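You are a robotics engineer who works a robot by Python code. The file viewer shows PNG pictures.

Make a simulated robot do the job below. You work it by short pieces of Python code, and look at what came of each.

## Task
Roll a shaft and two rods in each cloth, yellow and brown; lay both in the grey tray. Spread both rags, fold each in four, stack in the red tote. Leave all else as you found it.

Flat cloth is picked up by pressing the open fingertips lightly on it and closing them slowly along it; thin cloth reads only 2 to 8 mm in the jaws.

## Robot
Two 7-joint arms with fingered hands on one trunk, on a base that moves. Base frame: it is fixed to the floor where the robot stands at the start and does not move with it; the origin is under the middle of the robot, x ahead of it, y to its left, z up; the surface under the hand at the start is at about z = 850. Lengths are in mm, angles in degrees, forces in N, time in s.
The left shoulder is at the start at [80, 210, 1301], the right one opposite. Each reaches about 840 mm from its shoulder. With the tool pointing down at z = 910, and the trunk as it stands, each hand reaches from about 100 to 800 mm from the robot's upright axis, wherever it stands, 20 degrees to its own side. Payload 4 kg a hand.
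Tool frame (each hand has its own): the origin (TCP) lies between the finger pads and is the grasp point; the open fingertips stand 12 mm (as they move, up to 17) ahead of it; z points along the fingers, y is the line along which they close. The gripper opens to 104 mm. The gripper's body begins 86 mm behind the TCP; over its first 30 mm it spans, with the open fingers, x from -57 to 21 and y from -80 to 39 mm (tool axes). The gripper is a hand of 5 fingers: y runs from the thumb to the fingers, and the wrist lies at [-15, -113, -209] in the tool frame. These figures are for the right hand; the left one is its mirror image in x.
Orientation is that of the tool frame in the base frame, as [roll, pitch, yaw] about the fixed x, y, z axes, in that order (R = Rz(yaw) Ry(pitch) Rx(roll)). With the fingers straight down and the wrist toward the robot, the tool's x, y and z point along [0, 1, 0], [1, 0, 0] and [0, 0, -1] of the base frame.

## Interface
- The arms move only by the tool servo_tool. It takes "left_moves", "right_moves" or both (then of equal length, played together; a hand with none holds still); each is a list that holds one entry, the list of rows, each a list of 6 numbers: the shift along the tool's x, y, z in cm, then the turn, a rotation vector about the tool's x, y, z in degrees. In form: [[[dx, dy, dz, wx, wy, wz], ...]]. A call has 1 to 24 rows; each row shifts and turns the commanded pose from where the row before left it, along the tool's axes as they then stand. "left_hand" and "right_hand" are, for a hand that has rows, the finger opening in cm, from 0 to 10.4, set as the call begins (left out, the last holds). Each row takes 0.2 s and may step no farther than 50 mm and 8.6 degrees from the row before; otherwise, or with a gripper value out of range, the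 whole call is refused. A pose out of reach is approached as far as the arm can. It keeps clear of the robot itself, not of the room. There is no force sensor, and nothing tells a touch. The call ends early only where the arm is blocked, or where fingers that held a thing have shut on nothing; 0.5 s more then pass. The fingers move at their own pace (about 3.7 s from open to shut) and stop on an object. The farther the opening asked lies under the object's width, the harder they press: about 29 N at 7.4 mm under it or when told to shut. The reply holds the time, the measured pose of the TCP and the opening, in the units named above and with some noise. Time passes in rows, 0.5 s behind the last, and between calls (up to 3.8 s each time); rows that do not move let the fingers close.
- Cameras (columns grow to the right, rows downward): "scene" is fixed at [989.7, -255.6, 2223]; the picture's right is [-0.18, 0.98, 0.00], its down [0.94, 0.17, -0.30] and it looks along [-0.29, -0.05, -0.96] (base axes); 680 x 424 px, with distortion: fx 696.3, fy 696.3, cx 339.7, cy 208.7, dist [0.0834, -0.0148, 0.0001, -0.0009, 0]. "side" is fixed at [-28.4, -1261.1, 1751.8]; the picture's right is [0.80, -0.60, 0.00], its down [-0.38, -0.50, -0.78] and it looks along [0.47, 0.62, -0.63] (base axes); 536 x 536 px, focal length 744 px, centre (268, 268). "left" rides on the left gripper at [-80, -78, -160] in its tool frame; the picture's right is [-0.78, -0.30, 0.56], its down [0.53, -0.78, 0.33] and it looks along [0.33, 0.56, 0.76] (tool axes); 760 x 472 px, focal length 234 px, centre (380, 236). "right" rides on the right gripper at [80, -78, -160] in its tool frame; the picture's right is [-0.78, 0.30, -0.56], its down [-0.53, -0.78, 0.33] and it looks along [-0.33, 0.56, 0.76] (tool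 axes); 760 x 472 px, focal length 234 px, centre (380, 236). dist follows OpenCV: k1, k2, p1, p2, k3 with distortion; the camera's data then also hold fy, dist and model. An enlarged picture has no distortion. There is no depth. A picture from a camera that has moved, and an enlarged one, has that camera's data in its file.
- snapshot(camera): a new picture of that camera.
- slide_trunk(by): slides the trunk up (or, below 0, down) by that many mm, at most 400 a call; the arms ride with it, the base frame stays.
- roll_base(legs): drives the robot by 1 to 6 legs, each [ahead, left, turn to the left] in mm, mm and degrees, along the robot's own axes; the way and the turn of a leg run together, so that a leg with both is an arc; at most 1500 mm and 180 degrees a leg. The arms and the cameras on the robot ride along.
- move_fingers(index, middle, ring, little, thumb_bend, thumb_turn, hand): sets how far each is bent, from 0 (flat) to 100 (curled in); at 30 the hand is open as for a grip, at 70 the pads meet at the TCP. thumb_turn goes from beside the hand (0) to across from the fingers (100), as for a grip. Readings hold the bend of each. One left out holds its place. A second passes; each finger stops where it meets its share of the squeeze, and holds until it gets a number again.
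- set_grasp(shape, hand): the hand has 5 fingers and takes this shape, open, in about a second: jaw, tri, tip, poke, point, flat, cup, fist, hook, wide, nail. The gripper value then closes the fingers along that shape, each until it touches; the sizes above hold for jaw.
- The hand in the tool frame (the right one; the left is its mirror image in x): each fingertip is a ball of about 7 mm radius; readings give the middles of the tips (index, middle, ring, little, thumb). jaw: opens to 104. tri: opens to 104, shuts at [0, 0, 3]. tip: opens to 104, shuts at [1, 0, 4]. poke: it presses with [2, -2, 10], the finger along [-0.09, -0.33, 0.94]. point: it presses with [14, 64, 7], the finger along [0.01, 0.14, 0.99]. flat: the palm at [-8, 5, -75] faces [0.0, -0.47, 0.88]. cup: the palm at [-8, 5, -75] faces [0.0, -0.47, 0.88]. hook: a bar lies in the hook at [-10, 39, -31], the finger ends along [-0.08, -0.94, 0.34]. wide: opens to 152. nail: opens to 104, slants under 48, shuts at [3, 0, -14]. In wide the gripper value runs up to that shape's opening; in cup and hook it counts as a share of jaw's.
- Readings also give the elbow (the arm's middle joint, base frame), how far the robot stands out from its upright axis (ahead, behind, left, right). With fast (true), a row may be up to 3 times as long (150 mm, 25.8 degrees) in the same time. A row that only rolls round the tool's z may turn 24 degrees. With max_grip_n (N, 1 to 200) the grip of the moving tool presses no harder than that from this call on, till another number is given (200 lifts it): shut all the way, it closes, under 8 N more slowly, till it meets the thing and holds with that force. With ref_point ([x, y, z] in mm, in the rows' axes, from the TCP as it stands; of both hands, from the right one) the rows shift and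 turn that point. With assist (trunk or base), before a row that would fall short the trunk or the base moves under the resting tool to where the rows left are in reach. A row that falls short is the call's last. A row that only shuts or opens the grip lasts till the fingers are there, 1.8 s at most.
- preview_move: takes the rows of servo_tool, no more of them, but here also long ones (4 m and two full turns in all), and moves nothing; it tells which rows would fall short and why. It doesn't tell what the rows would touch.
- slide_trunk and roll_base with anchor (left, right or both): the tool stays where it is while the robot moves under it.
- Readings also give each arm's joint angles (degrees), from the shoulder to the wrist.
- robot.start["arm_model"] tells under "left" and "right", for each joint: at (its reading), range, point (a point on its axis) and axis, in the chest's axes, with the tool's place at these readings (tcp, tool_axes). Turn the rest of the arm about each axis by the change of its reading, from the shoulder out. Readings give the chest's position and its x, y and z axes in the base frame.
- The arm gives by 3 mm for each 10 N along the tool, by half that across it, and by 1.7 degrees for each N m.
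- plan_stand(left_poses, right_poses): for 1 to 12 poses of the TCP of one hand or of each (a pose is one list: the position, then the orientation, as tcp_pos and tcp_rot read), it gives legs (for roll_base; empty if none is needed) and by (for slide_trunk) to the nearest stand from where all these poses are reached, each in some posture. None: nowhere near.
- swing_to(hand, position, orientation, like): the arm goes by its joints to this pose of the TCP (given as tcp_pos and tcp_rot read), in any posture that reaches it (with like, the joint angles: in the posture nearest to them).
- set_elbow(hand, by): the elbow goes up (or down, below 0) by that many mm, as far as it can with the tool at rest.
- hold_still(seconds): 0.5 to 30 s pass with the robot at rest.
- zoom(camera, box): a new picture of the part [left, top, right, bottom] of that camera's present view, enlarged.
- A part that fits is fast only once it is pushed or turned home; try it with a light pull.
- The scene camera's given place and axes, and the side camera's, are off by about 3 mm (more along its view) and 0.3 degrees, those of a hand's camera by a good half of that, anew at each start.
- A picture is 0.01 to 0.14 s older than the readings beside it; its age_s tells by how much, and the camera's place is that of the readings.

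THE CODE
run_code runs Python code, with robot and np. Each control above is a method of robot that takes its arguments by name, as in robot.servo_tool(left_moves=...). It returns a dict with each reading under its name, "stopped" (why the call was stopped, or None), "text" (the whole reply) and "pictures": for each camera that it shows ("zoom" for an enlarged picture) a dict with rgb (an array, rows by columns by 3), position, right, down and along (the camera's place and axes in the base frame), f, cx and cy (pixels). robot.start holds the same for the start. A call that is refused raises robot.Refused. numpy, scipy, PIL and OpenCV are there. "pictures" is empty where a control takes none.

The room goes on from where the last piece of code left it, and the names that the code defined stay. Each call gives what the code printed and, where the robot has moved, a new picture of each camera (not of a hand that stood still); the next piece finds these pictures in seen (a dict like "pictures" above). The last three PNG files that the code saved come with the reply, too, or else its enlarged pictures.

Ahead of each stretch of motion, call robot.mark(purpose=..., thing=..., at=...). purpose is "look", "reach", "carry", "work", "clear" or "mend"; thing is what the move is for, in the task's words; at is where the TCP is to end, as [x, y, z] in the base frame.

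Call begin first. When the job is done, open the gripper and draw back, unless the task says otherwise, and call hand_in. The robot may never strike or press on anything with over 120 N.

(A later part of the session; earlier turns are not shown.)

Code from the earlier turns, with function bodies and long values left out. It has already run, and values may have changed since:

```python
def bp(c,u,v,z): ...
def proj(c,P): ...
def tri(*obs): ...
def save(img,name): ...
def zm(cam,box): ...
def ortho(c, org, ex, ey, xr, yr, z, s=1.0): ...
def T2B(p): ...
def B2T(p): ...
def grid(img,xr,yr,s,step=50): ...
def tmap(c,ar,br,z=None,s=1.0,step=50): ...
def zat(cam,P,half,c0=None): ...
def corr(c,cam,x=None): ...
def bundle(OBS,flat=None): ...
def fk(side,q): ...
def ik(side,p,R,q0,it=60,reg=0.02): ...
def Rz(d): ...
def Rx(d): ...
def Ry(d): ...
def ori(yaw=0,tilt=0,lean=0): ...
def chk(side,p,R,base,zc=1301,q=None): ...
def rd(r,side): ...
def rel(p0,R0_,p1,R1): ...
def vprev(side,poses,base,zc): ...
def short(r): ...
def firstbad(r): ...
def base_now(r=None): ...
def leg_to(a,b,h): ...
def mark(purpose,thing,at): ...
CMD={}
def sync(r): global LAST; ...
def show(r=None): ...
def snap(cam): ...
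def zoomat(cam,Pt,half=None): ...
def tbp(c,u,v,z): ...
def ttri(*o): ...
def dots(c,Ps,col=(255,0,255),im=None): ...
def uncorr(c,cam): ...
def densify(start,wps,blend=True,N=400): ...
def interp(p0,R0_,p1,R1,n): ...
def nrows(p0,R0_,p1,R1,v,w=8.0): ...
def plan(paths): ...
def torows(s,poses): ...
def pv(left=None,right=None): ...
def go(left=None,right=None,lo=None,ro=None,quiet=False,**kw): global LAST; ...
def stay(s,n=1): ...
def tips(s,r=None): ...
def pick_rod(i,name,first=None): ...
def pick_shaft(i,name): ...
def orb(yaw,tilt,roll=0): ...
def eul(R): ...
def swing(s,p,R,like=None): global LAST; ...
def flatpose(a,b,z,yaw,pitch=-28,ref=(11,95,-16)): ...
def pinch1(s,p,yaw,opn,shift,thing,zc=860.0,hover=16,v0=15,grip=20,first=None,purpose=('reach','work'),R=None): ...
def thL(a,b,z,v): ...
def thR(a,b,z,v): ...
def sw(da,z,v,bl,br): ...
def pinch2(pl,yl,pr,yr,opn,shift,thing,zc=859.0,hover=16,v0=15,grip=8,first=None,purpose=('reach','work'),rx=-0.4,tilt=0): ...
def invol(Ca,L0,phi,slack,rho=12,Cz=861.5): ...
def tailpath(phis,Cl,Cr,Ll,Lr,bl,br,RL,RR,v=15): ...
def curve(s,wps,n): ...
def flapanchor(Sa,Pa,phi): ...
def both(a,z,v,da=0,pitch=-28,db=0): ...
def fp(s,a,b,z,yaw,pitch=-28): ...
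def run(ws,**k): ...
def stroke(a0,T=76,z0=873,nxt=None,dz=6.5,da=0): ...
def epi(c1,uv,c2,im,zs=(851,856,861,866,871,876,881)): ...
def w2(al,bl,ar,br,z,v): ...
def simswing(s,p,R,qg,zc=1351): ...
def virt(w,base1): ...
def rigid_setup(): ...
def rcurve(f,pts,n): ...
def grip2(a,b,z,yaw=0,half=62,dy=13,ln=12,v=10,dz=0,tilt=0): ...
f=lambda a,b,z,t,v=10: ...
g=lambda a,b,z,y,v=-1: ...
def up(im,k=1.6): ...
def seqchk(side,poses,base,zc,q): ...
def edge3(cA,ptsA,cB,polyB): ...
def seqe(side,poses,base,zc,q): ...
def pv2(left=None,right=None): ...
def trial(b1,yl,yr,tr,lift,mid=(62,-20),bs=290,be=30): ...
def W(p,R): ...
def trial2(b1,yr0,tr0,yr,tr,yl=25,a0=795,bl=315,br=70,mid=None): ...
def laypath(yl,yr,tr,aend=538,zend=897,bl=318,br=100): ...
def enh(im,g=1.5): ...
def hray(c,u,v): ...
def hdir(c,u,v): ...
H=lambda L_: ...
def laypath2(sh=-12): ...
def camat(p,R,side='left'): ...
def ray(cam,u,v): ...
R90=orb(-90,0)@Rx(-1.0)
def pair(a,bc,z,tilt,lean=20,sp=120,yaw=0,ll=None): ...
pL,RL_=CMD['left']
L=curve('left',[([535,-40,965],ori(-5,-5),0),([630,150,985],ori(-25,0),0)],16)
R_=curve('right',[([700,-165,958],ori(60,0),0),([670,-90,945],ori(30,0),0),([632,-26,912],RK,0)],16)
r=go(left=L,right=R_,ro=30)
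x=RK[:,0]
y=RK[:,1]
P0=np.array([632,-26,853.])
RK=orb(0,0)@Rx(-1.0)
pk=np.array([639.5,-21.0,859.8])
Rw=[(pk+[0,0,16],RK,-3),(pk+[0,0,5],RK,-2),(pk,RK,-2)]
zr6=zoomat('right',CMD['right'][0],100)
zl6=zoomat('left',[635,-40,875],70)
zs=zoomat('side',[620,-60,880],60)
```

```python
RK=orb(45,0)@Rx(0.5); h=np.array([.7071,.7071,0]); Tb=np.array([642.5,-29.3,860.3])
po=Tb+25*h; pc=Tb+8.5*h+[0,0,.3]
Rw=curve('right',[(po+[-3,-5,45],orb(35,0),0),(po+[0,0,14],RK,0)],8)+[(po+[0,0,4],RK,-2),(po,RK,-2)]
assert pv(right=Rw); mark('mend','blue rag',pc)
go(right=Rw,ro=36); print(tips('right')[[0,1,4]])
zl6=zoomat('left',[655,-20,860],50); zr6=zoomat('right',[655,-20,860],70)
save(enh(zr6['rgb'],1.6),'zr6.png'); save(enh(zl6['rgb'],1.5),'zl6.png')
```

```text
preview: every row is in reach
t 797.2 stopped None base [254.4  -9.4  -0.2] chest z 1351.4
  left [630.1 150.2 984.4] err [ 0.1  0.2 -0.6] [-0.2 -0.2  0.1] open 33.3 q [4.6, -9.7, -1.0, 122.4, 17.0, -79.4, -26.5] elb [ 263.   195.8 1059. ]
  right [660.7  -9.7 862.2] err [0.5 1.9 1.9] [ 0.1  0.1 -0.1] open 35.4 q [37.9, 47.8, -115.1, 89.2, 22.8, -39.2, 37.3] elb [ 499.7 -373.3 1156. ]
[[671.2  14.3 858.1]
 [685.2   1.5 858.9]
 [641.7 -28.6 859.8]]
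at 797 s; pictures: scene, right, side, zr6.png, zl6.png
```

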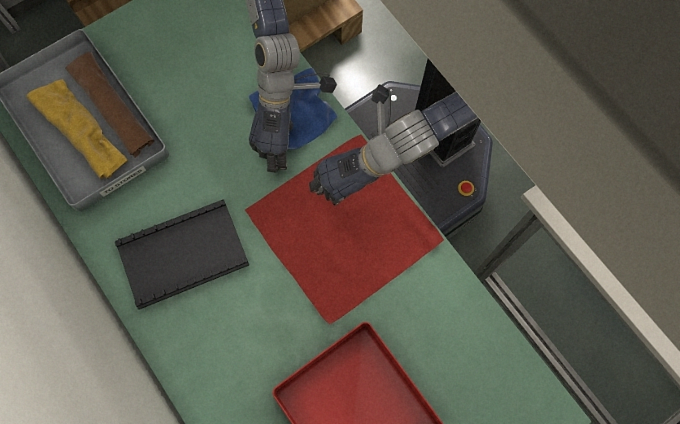

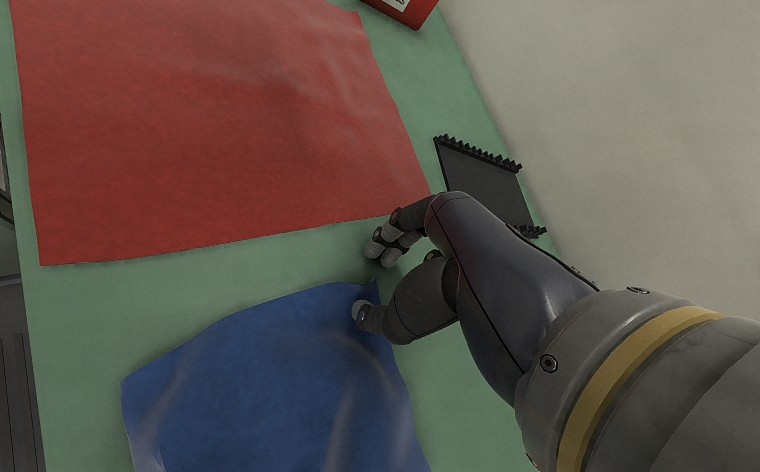

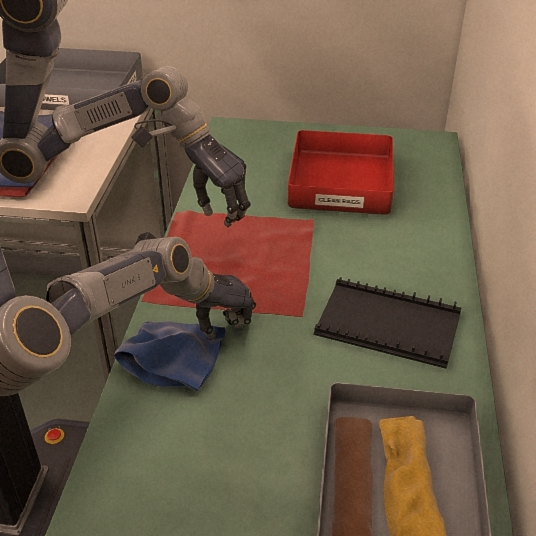

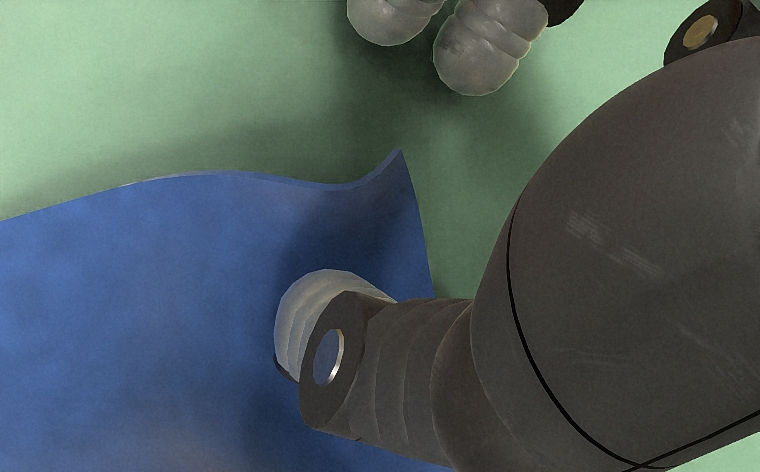

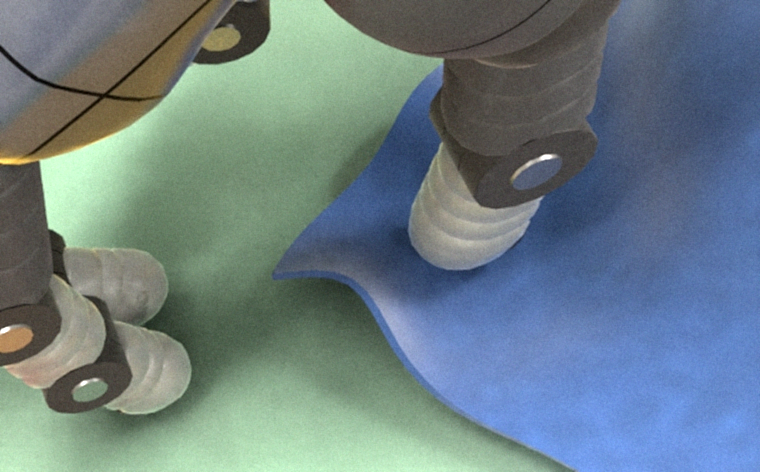

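```python
go(right=[(po,RK,-1),(pc,RK,-6),(pc,RK,-2)],ro=0,max_grip_n=12,quiet=True); print(tips('right')[[0,1,4]])
go(right=[(pc+[0,-1,12],RK,-2),(pc+[0,-14,48],orb(48,0),-3)])
zr6=zoomat('right',CMD['right'][0],90); zl6=zoomat('left',[645,-35,885],60); zs=zoomat('side',[620,-60,880],60)
save(enh(zr6['rgb'],1.6),'zr6.png'); save(enh(zl6['rgb'],1.5),'zl6.png'); save(enh(zs['rgb'],1.4),'zs.png')
```

```text
[[643.2 -14.2 857.4]
 [653.7 -29.6 859.4]
 [645.8 -24.1 859.9]]
t 802.0 stopped None base [254.4  -9.4  -0.2] chest z 1351.6
  left [630.4 150.3 984.3] err [ 0.4  0.3 -0.7] [-0.3 -0.1  0.1] open 33.3 q [4.6, -9.7, -1.0, 122.4, 17.0, -79.4, -26.5] elb [ 262.3  196.5 1059. ]
  right [649.2 -37.  908.1] err [ 0.7  0.3 -0.5] [-0.1 -0.2  0.2] open 0.0 q [44.6, 56.3, -118.6, 100.4, 28.4, -40.1, 34.8] elb [ 500.6 -410.1 1193. ]
at 802 s; pictures: scene, right, side, zr6.png, zl6.png, zs.png
```

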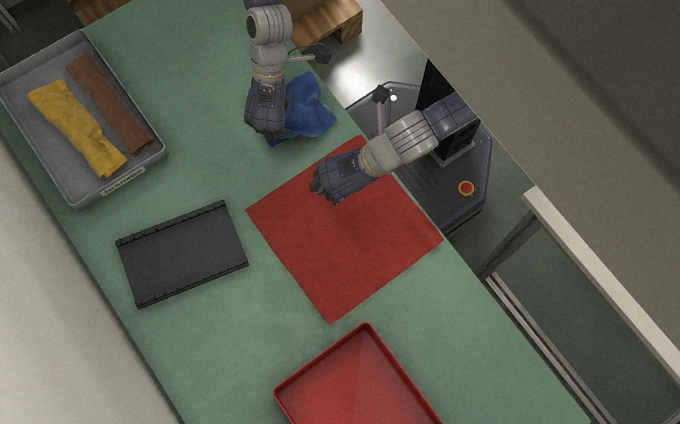

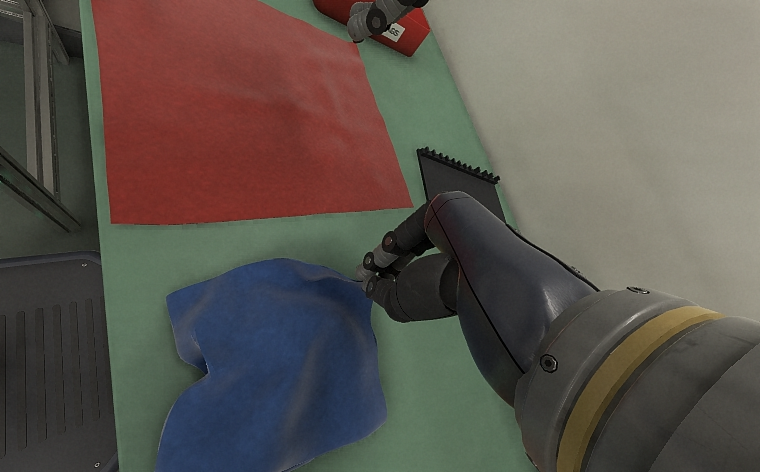

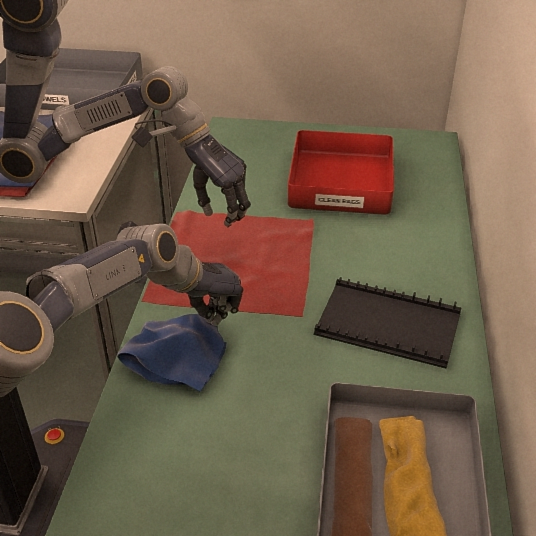

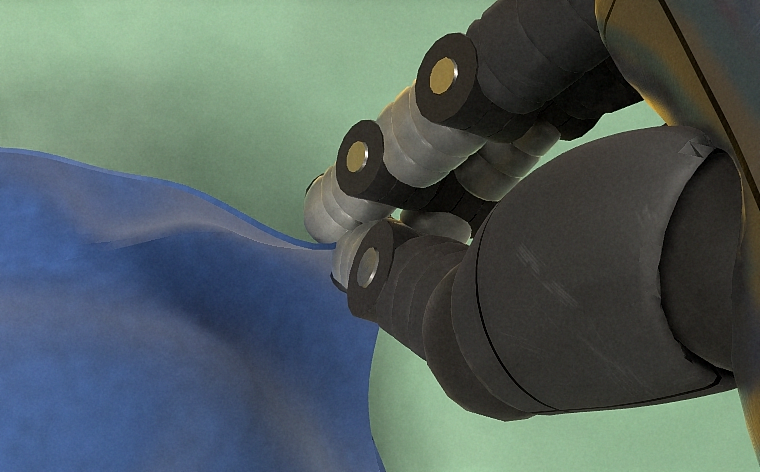

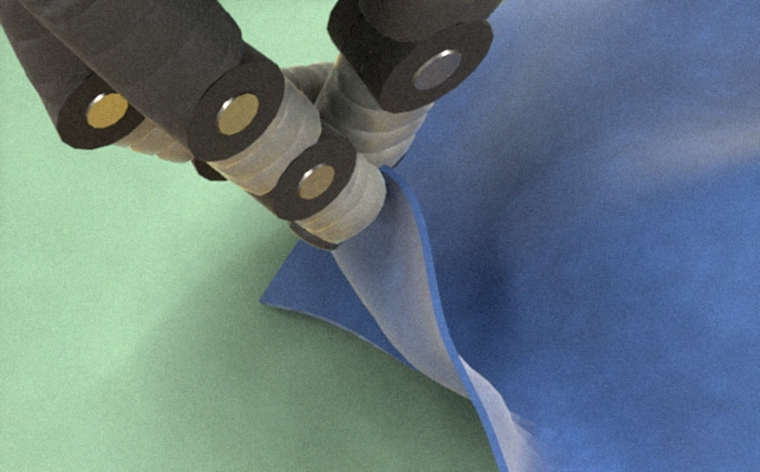

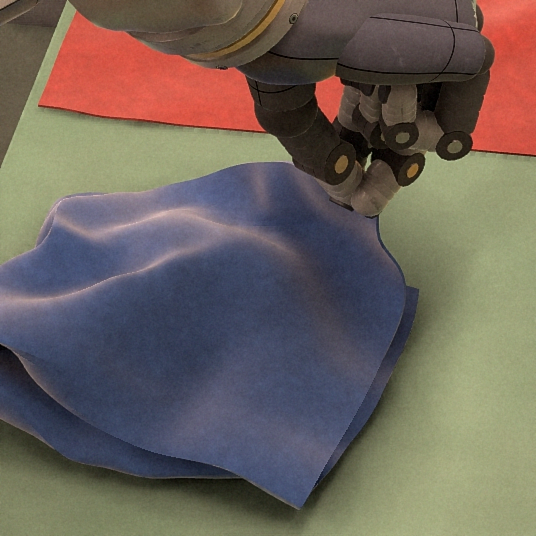

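```python
R_=curve('right',[([630,-90,960],ori(65,-10),0),([590,-165,955],ori(85,-22),0)],13)
L=curve('left',[([670,120,975],ori(-50,0),0),([660,-40,925],R90,0)],13)
assert pv(L,R_); mark('mend','blue rag',L[-1][0])
r=go(left=L,right=R_,lo=40); print(r['stands out'])
zl6=zoomat('left',[635,-75,860],110); zc6=zoomat('scene',[610,-90,865],60); zr6=zoomat('right',[630,-90,880],130)
save(enh(zl6['rgb'],1.5),'zl6.png'); save(enh(tmap(zl6,(570,690),(-160,0),853,5,10),1.6),'m.png'); save(enh(zr6['rgb'],1.6),'zr6.png')
```

```text
preview: every row is in reach
t 805.1 stopped None base [254.4  -9.4  -0.2] chest z 1351.5
  left [660.6 -41.2 924.1] err [ 0.6 -1.2 -0.9] [-0.2  0.1  0. ] open 40.2 q [-9.8, 17.7, -12.8, 82.7, 38.9, -84.2, -65.8] elb [ 405.1  193.1 1060. ]
  right [ 590.7 -165.6  954.6] err [ 0.7 -0.6 -0.4] [-0.3  0.2  0.1] open 0.0 q [58.7, 87.2, -146.6, 94.9, 10.9, 37.6, 37.3] elb [ 477.7 -481.2 1354. ]
[470.0, 270.0, 280.0, 550.0]
at 805 s; pictures: scene, right, left, side, zl6.png, m.png, zr6.png
```

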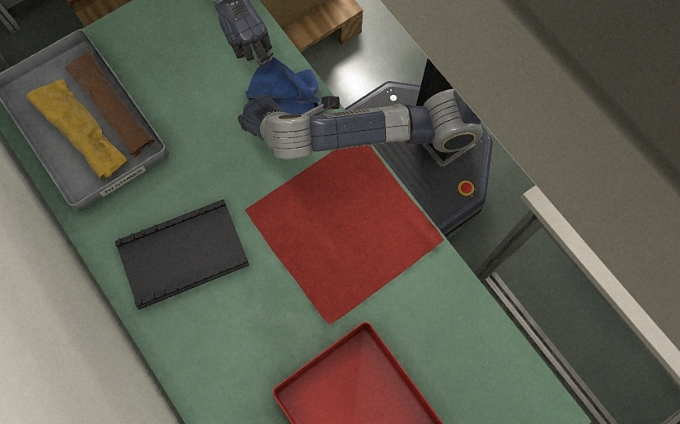

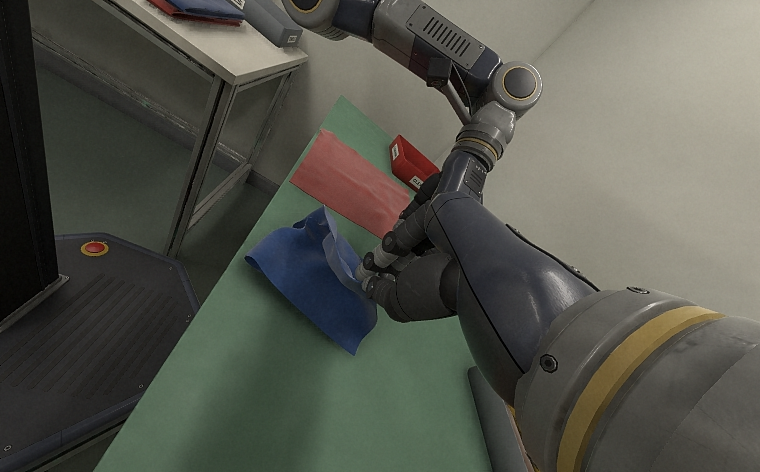

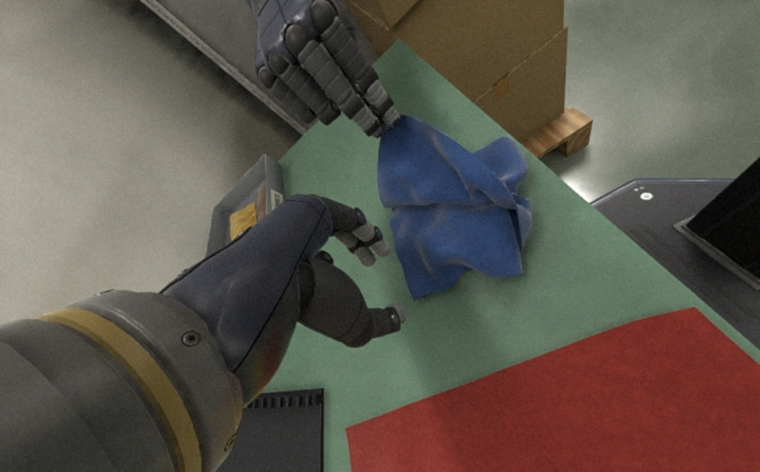

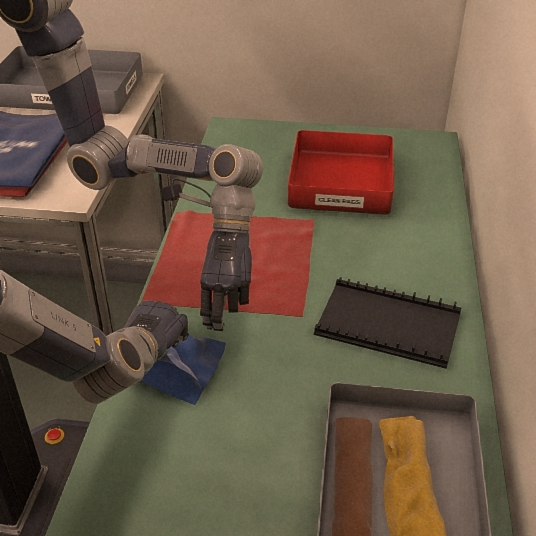

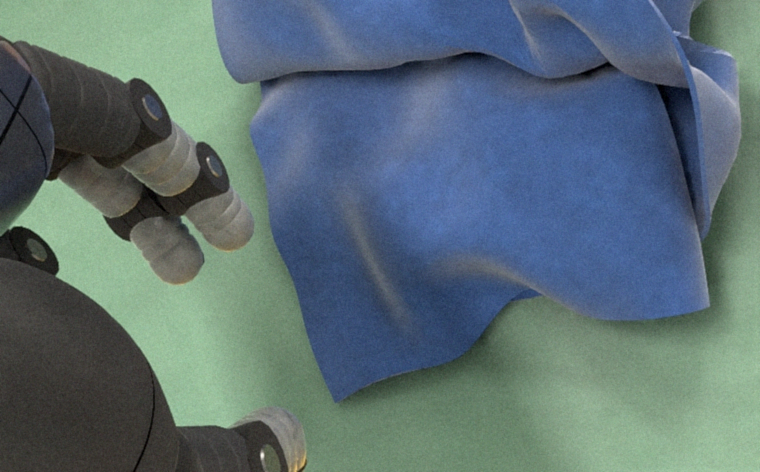

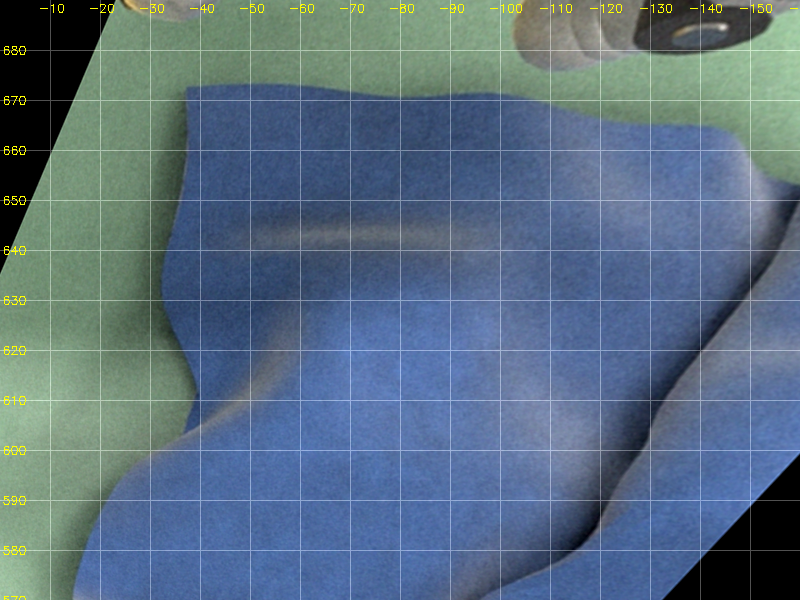

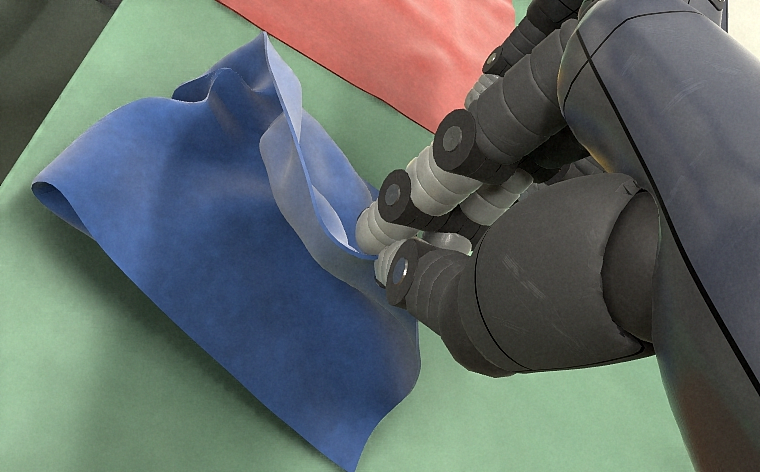

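```python
pk=np.array([657.0,-70.5,859.3])
Lw=[(pk+[0,4,16],R90,-3),(pk+[0,0,5],R90,-2),(pk,R90,-2)]
assert pv(Lw); mark('mend','blue rag',pk)
go(left=Lw); print(tips('left')[[0,1,4]])
go(left=[(pk+[0,-2,.6],R90,-7),(pk+[0,-2,.6],R90,-2)],lo=0,max_grip_n=12,quiet=True); print(tips('left')[[0,1,4]])
go(left=[(pk+[1,0,12],R90,-2),(pk+[8,14,55],orb(-88,0),-3)])
zl6=zoomat('left',CMD['left'][0],100); zs=zoomat('side',[630,-90,890],70)
save(enh(zl6['rgb'],1.5),'zl6.png'); save(enh(zs['rgb'],1.4),'zs.png')
```

```text
preview: every row is in reach
t 807.3 stopped None base [254.4  -9.4  -0.2] chest z 1351.6
  left [658.7 -71.4 862.7] err [ 1.7 -0.9  3.4] [ 0.1 -0.1  0.1] open 41.4 q [-13.9, 18.1, -14.6, 70.5, 39.4, -71.6, -68.5] elb [ 407.1  188.1 1061. ]
  right [ 590.7 -165.   954.8] err [ 0.7 -0.  -0.2] [-0.2  0.2  0.1] open 0.0 q [58.6, 87.2, -146.6, 94.7, 11.0, 37.7, 37.3] elb [ 477.7 -481.2 1354. ]
[[651.  -98.6 859.4]
 [667.6 -98.5 858.8]
 [658.7 -42.5 859.4]]
[[650.  -73.9 859.1]
 [669.3 -75.1 859.3]
 [659.4 -63.6 859.8]]
t 812.7 stopped None base [254.4  -9.4  -0.2] chest z 1351.5
  left [665.8 -56.8 913.7] err [ 0.8 -0.3 -0.6] [-0.3  0.1 -0.1] open 0.0 q [-12.0, 18.9, -13.9, 79.7, 37.5, -80.2, -62.7] elb [ 411.4  189.4 1061. ]
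  right [ 590.9 -165.2  955. ] err [ 0.9 -0.2  0. ] [-0.2  0.2  0.1] open 0.0 q [58.7, 87.3, -146.6, 94.9, 11.0, 37.7, 37.3] elb [ 477.7 -481.2 1354. ]
at 813 s; pictures: scene, left, side, zl6.png, zs.png
```

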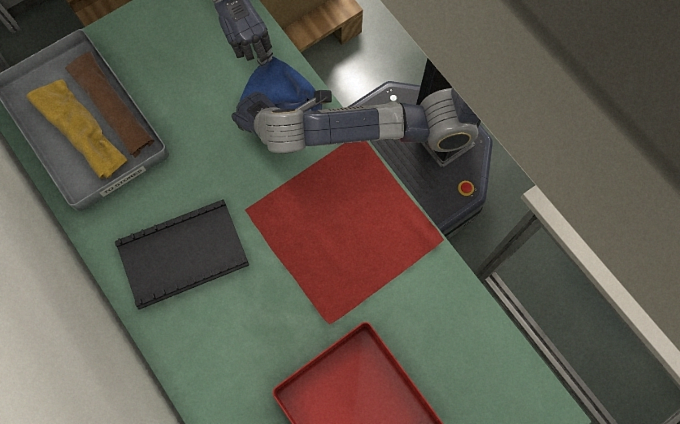

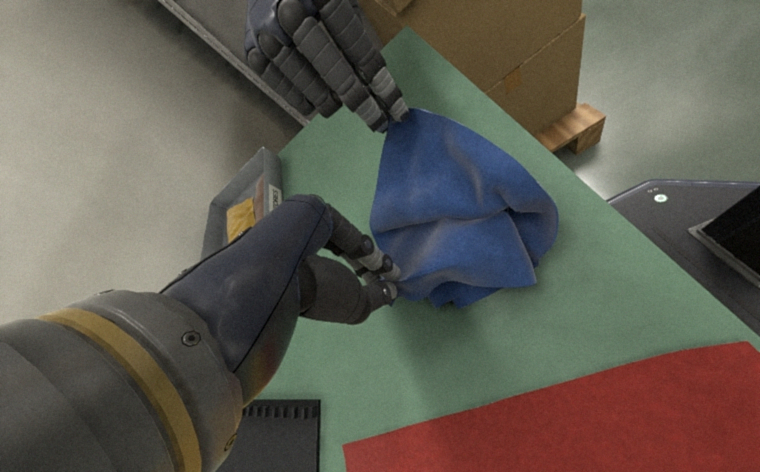

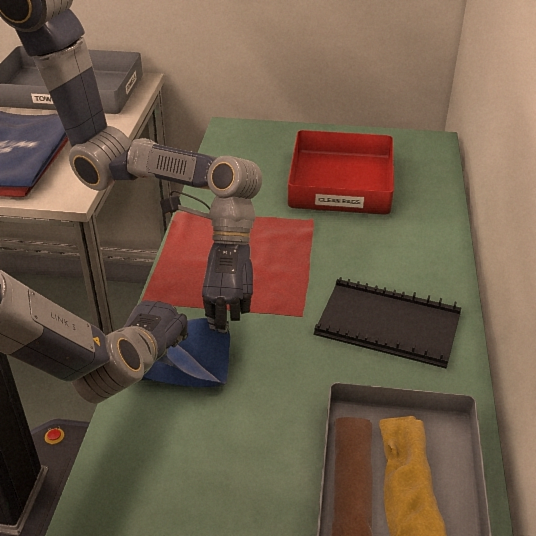

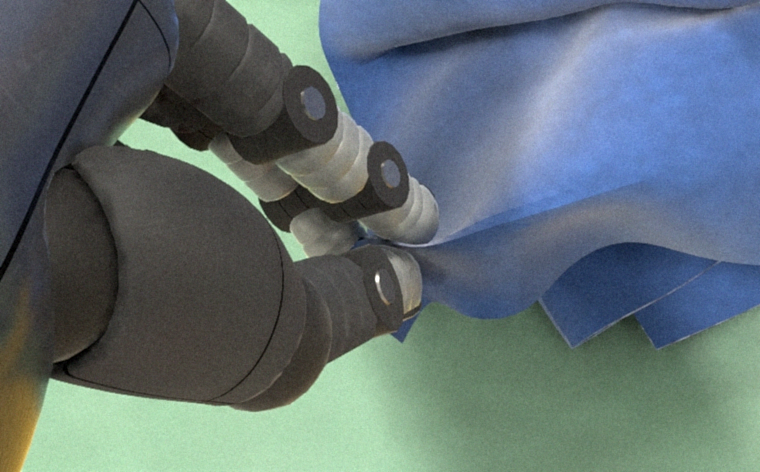

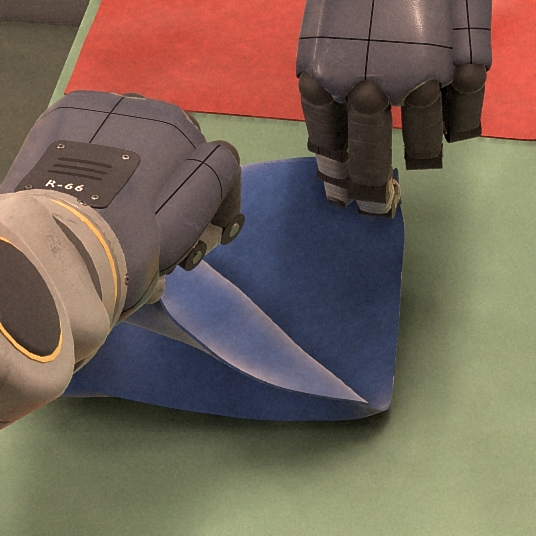

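```python
def prs(rows): 
    ws=[(W([a,bl,z],ori(yl,tl)),W([a,br,z],ori(yr,tr))) for a,z,bl,br,yl,tl,yr,tr in rows]
    return pv2([w[0] for w in ws],[w[1] for w in ws])
print('away')
prs([(620,1050,-50,-250,-85,-15,85,-25),(540,1165,-50,-278,-80,-30,85,-35),(515,1135,-50,-278,-80,-30,85,-35),(650,1000,-50,-278,-85,-15,90,-20),(775,885,-50,-278,-90,0,100,0)])
print('toward')
prs([(690,1050,-50,-250,-75,-15,85,-20),(815,1165,-50,-278,-50,-30,90,-25),(680,1010,-50,-278,-50,-15,90,-15),(545,890,-50,-278,-50,0,90,0)]);
```

```text
away
preview: every row is in reach
toward
preview: every row is in reach
at 813 s; pictures: scene, side
```

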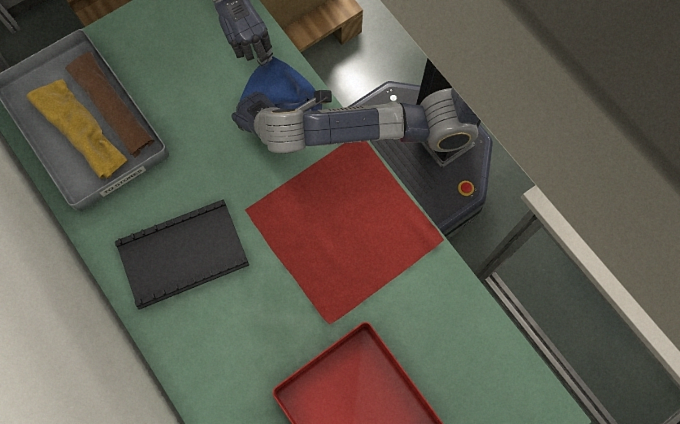

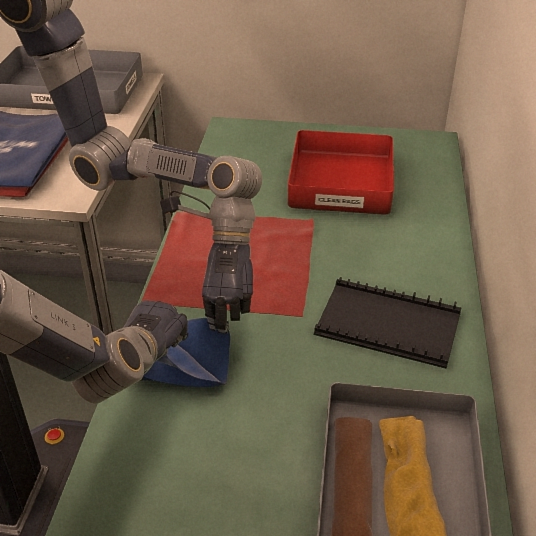

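```python
L=curve('left',[([650,-50,1060],ori(-85,-15),0),([535,-50,1172],ori(-80,-28),0)],18)
R_=curve('right',[([620,-262,1060],ori(85,-25),0),([535,-277,1172],ori(88,-32),0)],18)
print([round(np.linalg.norm(l[0]-r[0])) for l,r in zip(L,R_)])
assert pv(L,R_); mark('mend','blue rag',L[-1][0])
r=go(left=L,right=R_); print(r['stands out'])
zs=zoomat('side',[540,-160,1020],140); save(zs['rgb'],'zs.png')
zl4=zoomat('left',[535,-160,1040],220); zr5=zoomat('right',[535,-160,1040],220)
save(enh(zl4['rgb'],1.3),'zl4.png'); save(enh(zr5['rgb']),'zr5.png')
```

```text
[141, 144, 149, 156, 164, 173, 183, 193, 203, 210, 215, 218, 220, 222, 224, 225, 226, 227]
preview: every row is in reach
t 817.7 stopped None base [254.4  -9.4  -0.2] chest z 1351.5
  left [ 536.   -49.6 1171.8] err [ 1.   0.4 -0.2] [0.1 0.2 0.1] open 0.0 q [-9.2, 8.7, -6.8, 134.4, 55.6, -95.0, -32.2] elb [ 358.5  199.4 1052. ]
  right [ 535.8 -277.3 1171.8] err [ 0.8 -0.3 -0.2] [-0.1  0.3 -0.1] open 0.0 q [97.3, 103.3, -115.0, 102.7, -9.6, 78.6, 65.6] elb [ 276.5 -503.8 1429. ]
[350.0, 270.0, 280.0, 560.0]
at 818 s; pictures: scene, right, left, side, zs.png, zl4.png, zr5.png
```

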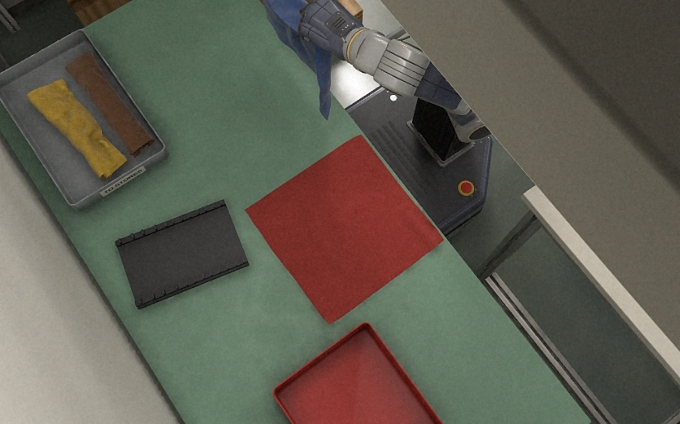

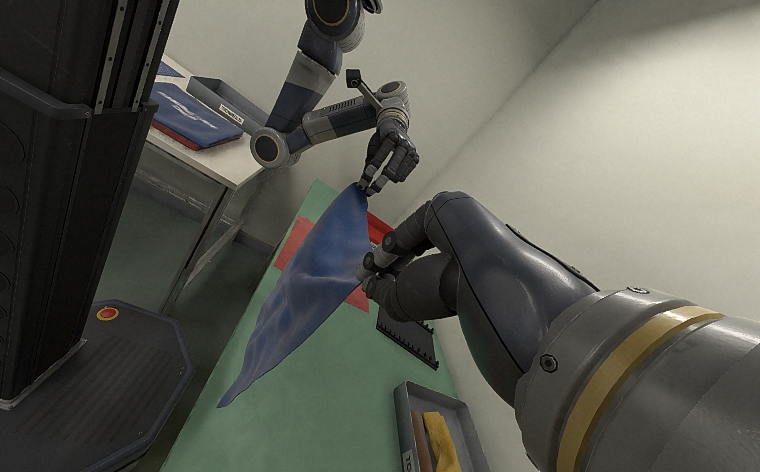

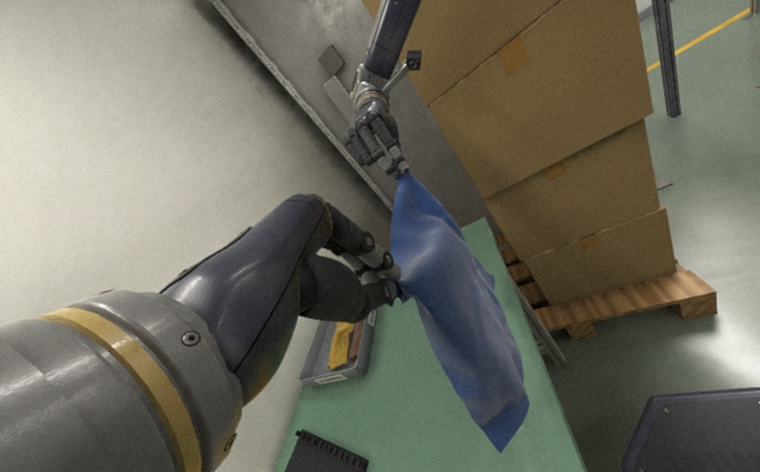

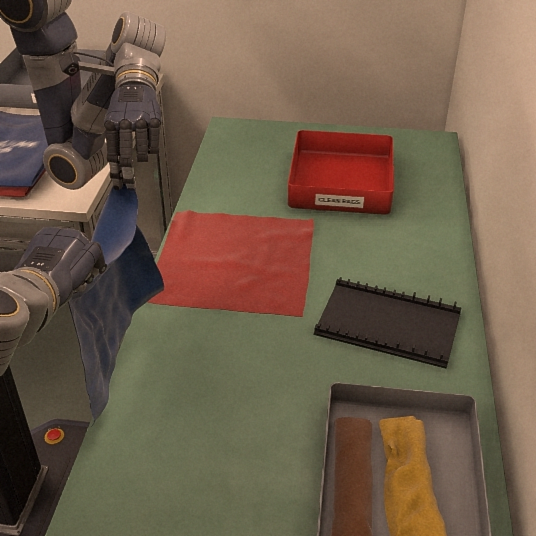

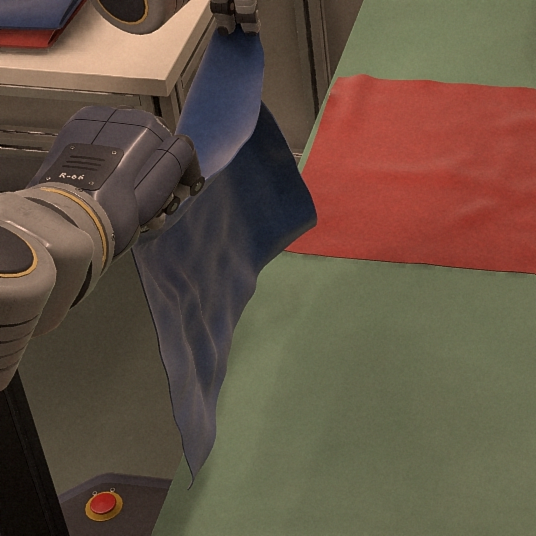

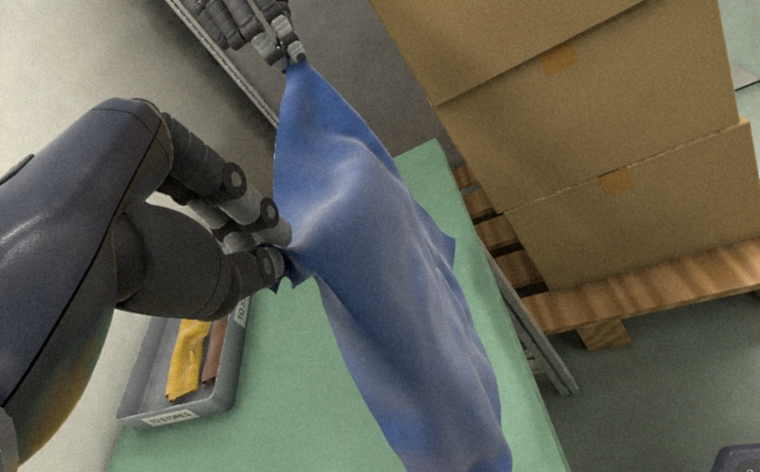

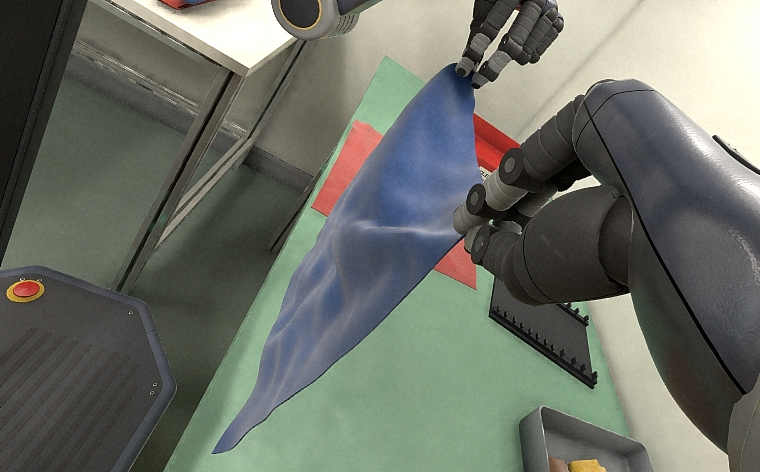

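```python
def away(a0):
    P=[(a0+10,1172,0),(a0-8,1135,0),(a0+5,1092,.05),(560,1062,.25),(680,970,.65),(770,884,1)]
    L=curve('left',[([a,-50,z],ori(-80-10*f,-28*(1-f)),0) for a,z,f in P],36)
    R_=curve('right',[([a,-283,z],ori(88+14*f,-32*(1-f)),0) for a,z,f in P],36)
    return L,R_
L,R_=away(458)
r=pv2(L[:18]+L[20::3],R_[:18]+R_[20::3]); print([(round(w[0][0]),round(w[0][2])) for w in L])
```

```text
preview: left hand would fall short: row 6, 7, 8, 9, 10 (row 6: the arm would meet the robot's body; short by 5.0 mm and 0.0 degrees; another posture of the arm reaches the last pose; with assist the robot looks for a place from which the rows are in reach) right hand would fall short: row 5, 6, 7, 8, 9, 10 (row 5: the arm would meet the robot's body; short by 6.0 mm and 0.0 degrees; another posture of the arm reaches the last pose; with assist the robot looks for a place from which the rows are in reach)
[(528, 1172), (519, 1172), (510, 1172), (499, 1172), (487, 1171), (475, 1168), (464, 1160), (457, 1148), (454, 1133), (456, 1117), (463, 1103), (476, 1092), (491, 1084), (508, 1078), (525, 1072), (541, 1065), (558, 1057), (573, 1048), (589, 1038), (604, 1028), (618, 1017), (632, 1007), (646, 996), (659, 985), (672, 974), (684, 964), (696, 954), (707, 944), (717, 934), (727, 925), (736, 916), (745, 908), (752, 901), (759, 895), (765, 889), (770, 884)]
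at 819 s; pictures: scene, side
```

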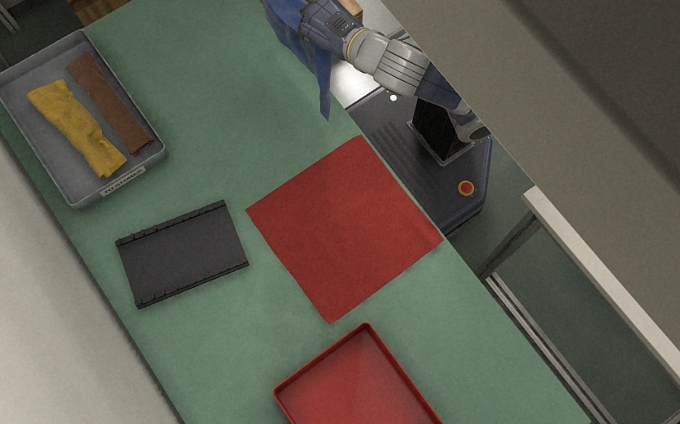

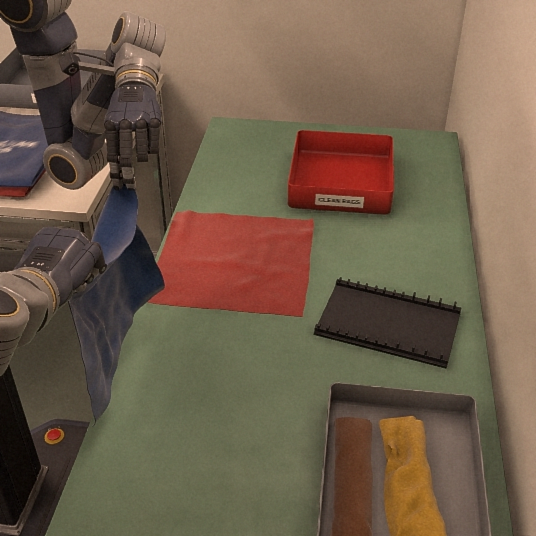

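```python
P=[(505,1165,0),(500,1136,0),(545,1112,.12),(620,1045,.4),(700,968,.7),(780,886,1)]
L=curve('left',[([a,-58,z],ori(-80-10*f,-28*(1-f)),0) for a,z,f in P],30)
R_=curve('right',[([a,-291,z],ori(88+14*f,-32*(1-f)),0) for a,z,f in P],30)
assert pv(L[:20]+L[23::3],R_[:20]+R_[23::3]); mark('mend','blue rag',L[-1][0])
r=go(left=L,right=R_); print(r['stands out'])
sc=snap('scene'); save(tmap(sc,(480,880),(-360,80),853,2,50),'m.png')
zs=zoomat('side',[660,-170,870],120); save(zs['rgb'],'zs.png')
```

```text
preview: every row is in reach
t 826.1 stopped None base [254.4  -9.4  -0.2] chest z 1351.5
  left [780.3 -57.4 885.9] err [ 0.3  0.6 -0.1] [0.2 0.2 0.1] open 0.0 q [-12.7, 41.2, -11.4, 42.5, 43.6, -72.3, -77.3] elb [ 512.2  164.7 1113. ]
  right [ 780.  -290.7  884.9] err [-0.   0.3 -1.1] [0.1 0.  0. ] open 0.0 q [32.4, 70.6, -124.0, 26.4, -31.2, 74.7, 56.1] elb [ 564.6 -386.9 1262. ]
[620.0, 270.0, 290.0, 450.0]
at 827 s; pictures: scene, right, left, side, m.png, zs.png
```

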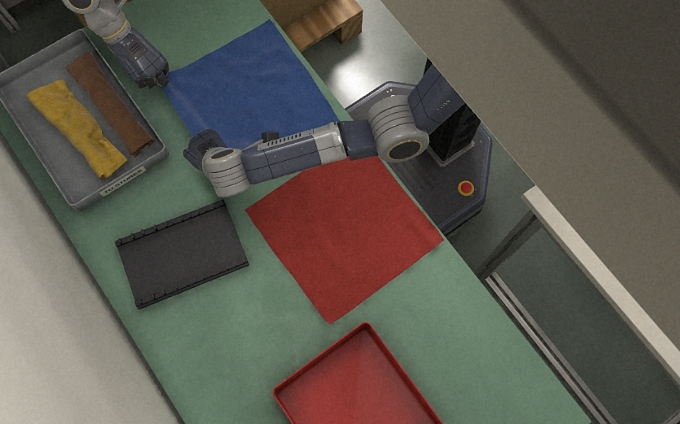

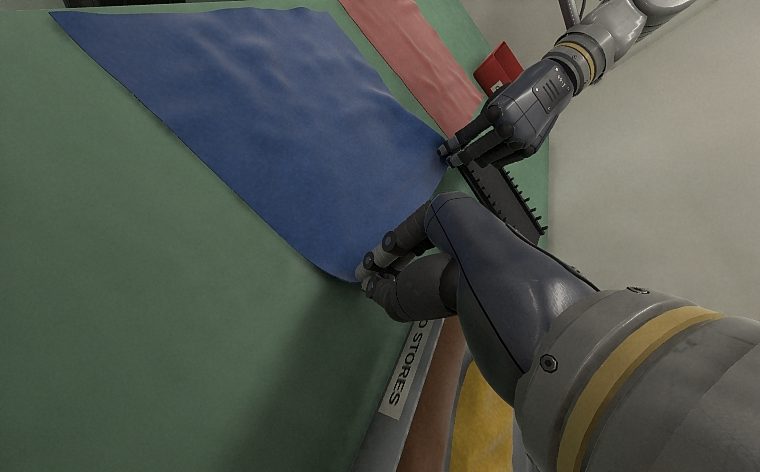

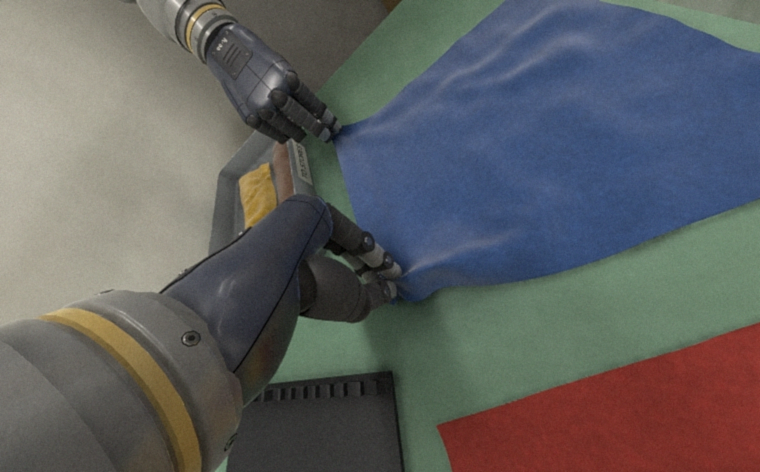

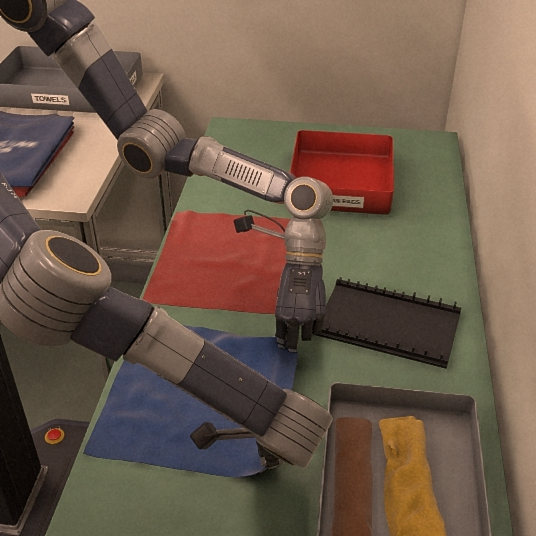

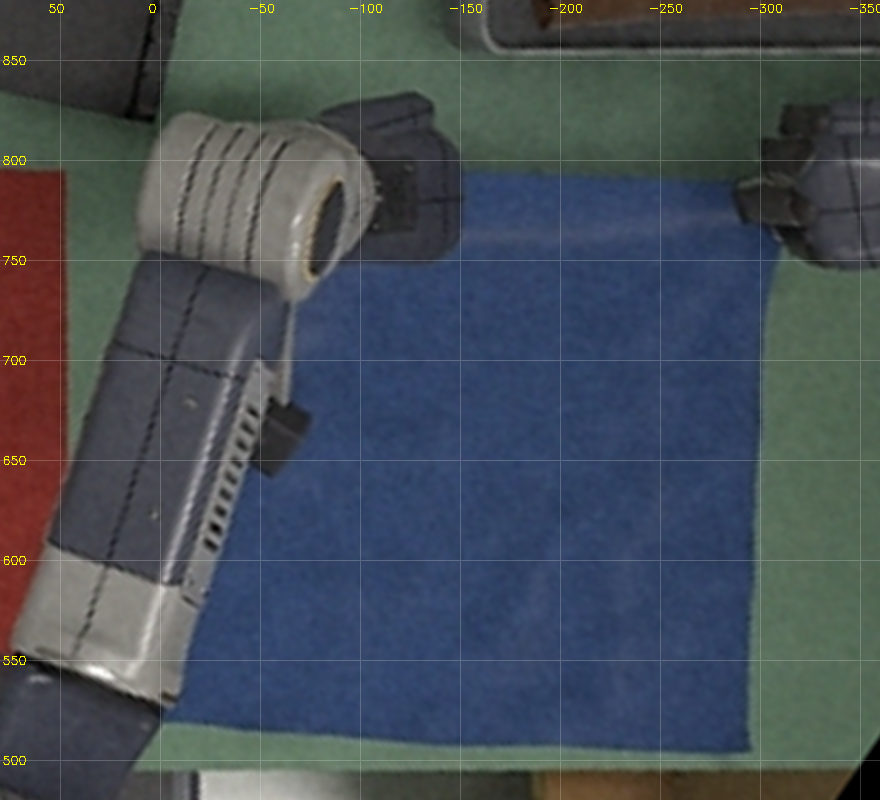

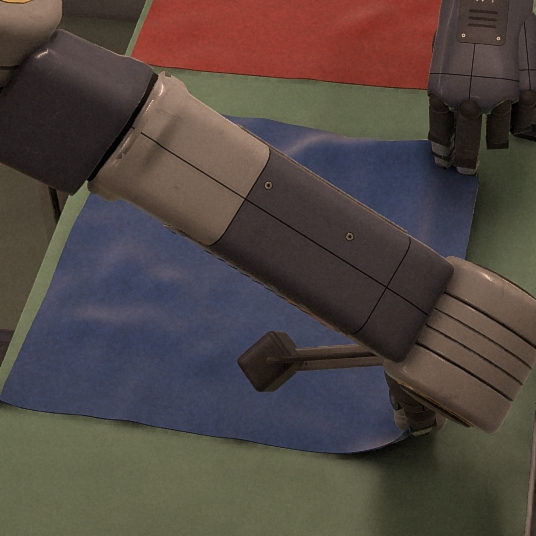

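```python
pL,RL_=CMD['left']; pR,RR_=CMD['right']
L=[(pL+[1,2,-2],RL_,-2),(pL+[2,6,-2],RL_,-2),(pL+[3,12,2],RL_,-2),(pL+[0,14,25],RL_,-1)]
R_=[(pR+[2,-3,-4],RR_,-2),(pR+[8,-14,-10],RR_,-2),(pR+[14,-30,-8],RR_,-2),(pR+[12,-32,22],RR_,-1)]
assert pv(L,R_); mark('clear','blue rag',L[-1][0])
go(left=L,right=R_,lo=38,ro=38,quiet=True)
RP90=orb(90,0)@Rx(-1.0)
L=curve('left',[([700,-50,950],R90,0),([528,-148,925],R90,0)],14)
R_=curve('right',[([785,-290,945],RP90,0),([785,-156,925],RP90,0)],14)
assert pv(L,R_); mark('reach','blue rag',L[-1][0])
r=go(left=L,right=R_); print(r['stands out'])
zs=zoomat('side',[660,-150,860],120); save(zs['rgb'],'zs.png')
sc=snap('scene'); cl=snap('left'); cr=snap('right')
save(np.hstack([tmap(sc,(480,840),(-330,30),853,1.6,40),tmap(cl,(480,840),(-330,30),853,1.6,40),tmap(cr,(480,840),(-330,30),853,1.6,40)]),'m.png')
```

```text
preview: every row is in reach
preview: every row is in reach
t 833.8 stopped None base [254.4  -9.4  -0.2] chest z 1350.8
  left [ 529.2 -147.9  925.1] err [1.2 0.1 0.1] [0.1 0.3 0.2] open 37.5 q [-26.9, 8.8, -23.5, 93.9, 27.5, -72.3, -39.9] elb [ 360.6  195.8 1052. ]
  right [ 785.3 -155.8  924.3] err [ 0.3  0.2 -0.7] [ 0.1 -0.1  0.3] open 37.8 q [30.5, 79.1, -124.8, 53.7, -29.7, 50.3, 82.4] elb [ 578.8 -384.3 1306. ]
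[600.0, 270.0, 300.0, 450.0]
at 834 s; pictures: scene, right, left, side, zs.png, m.png
```

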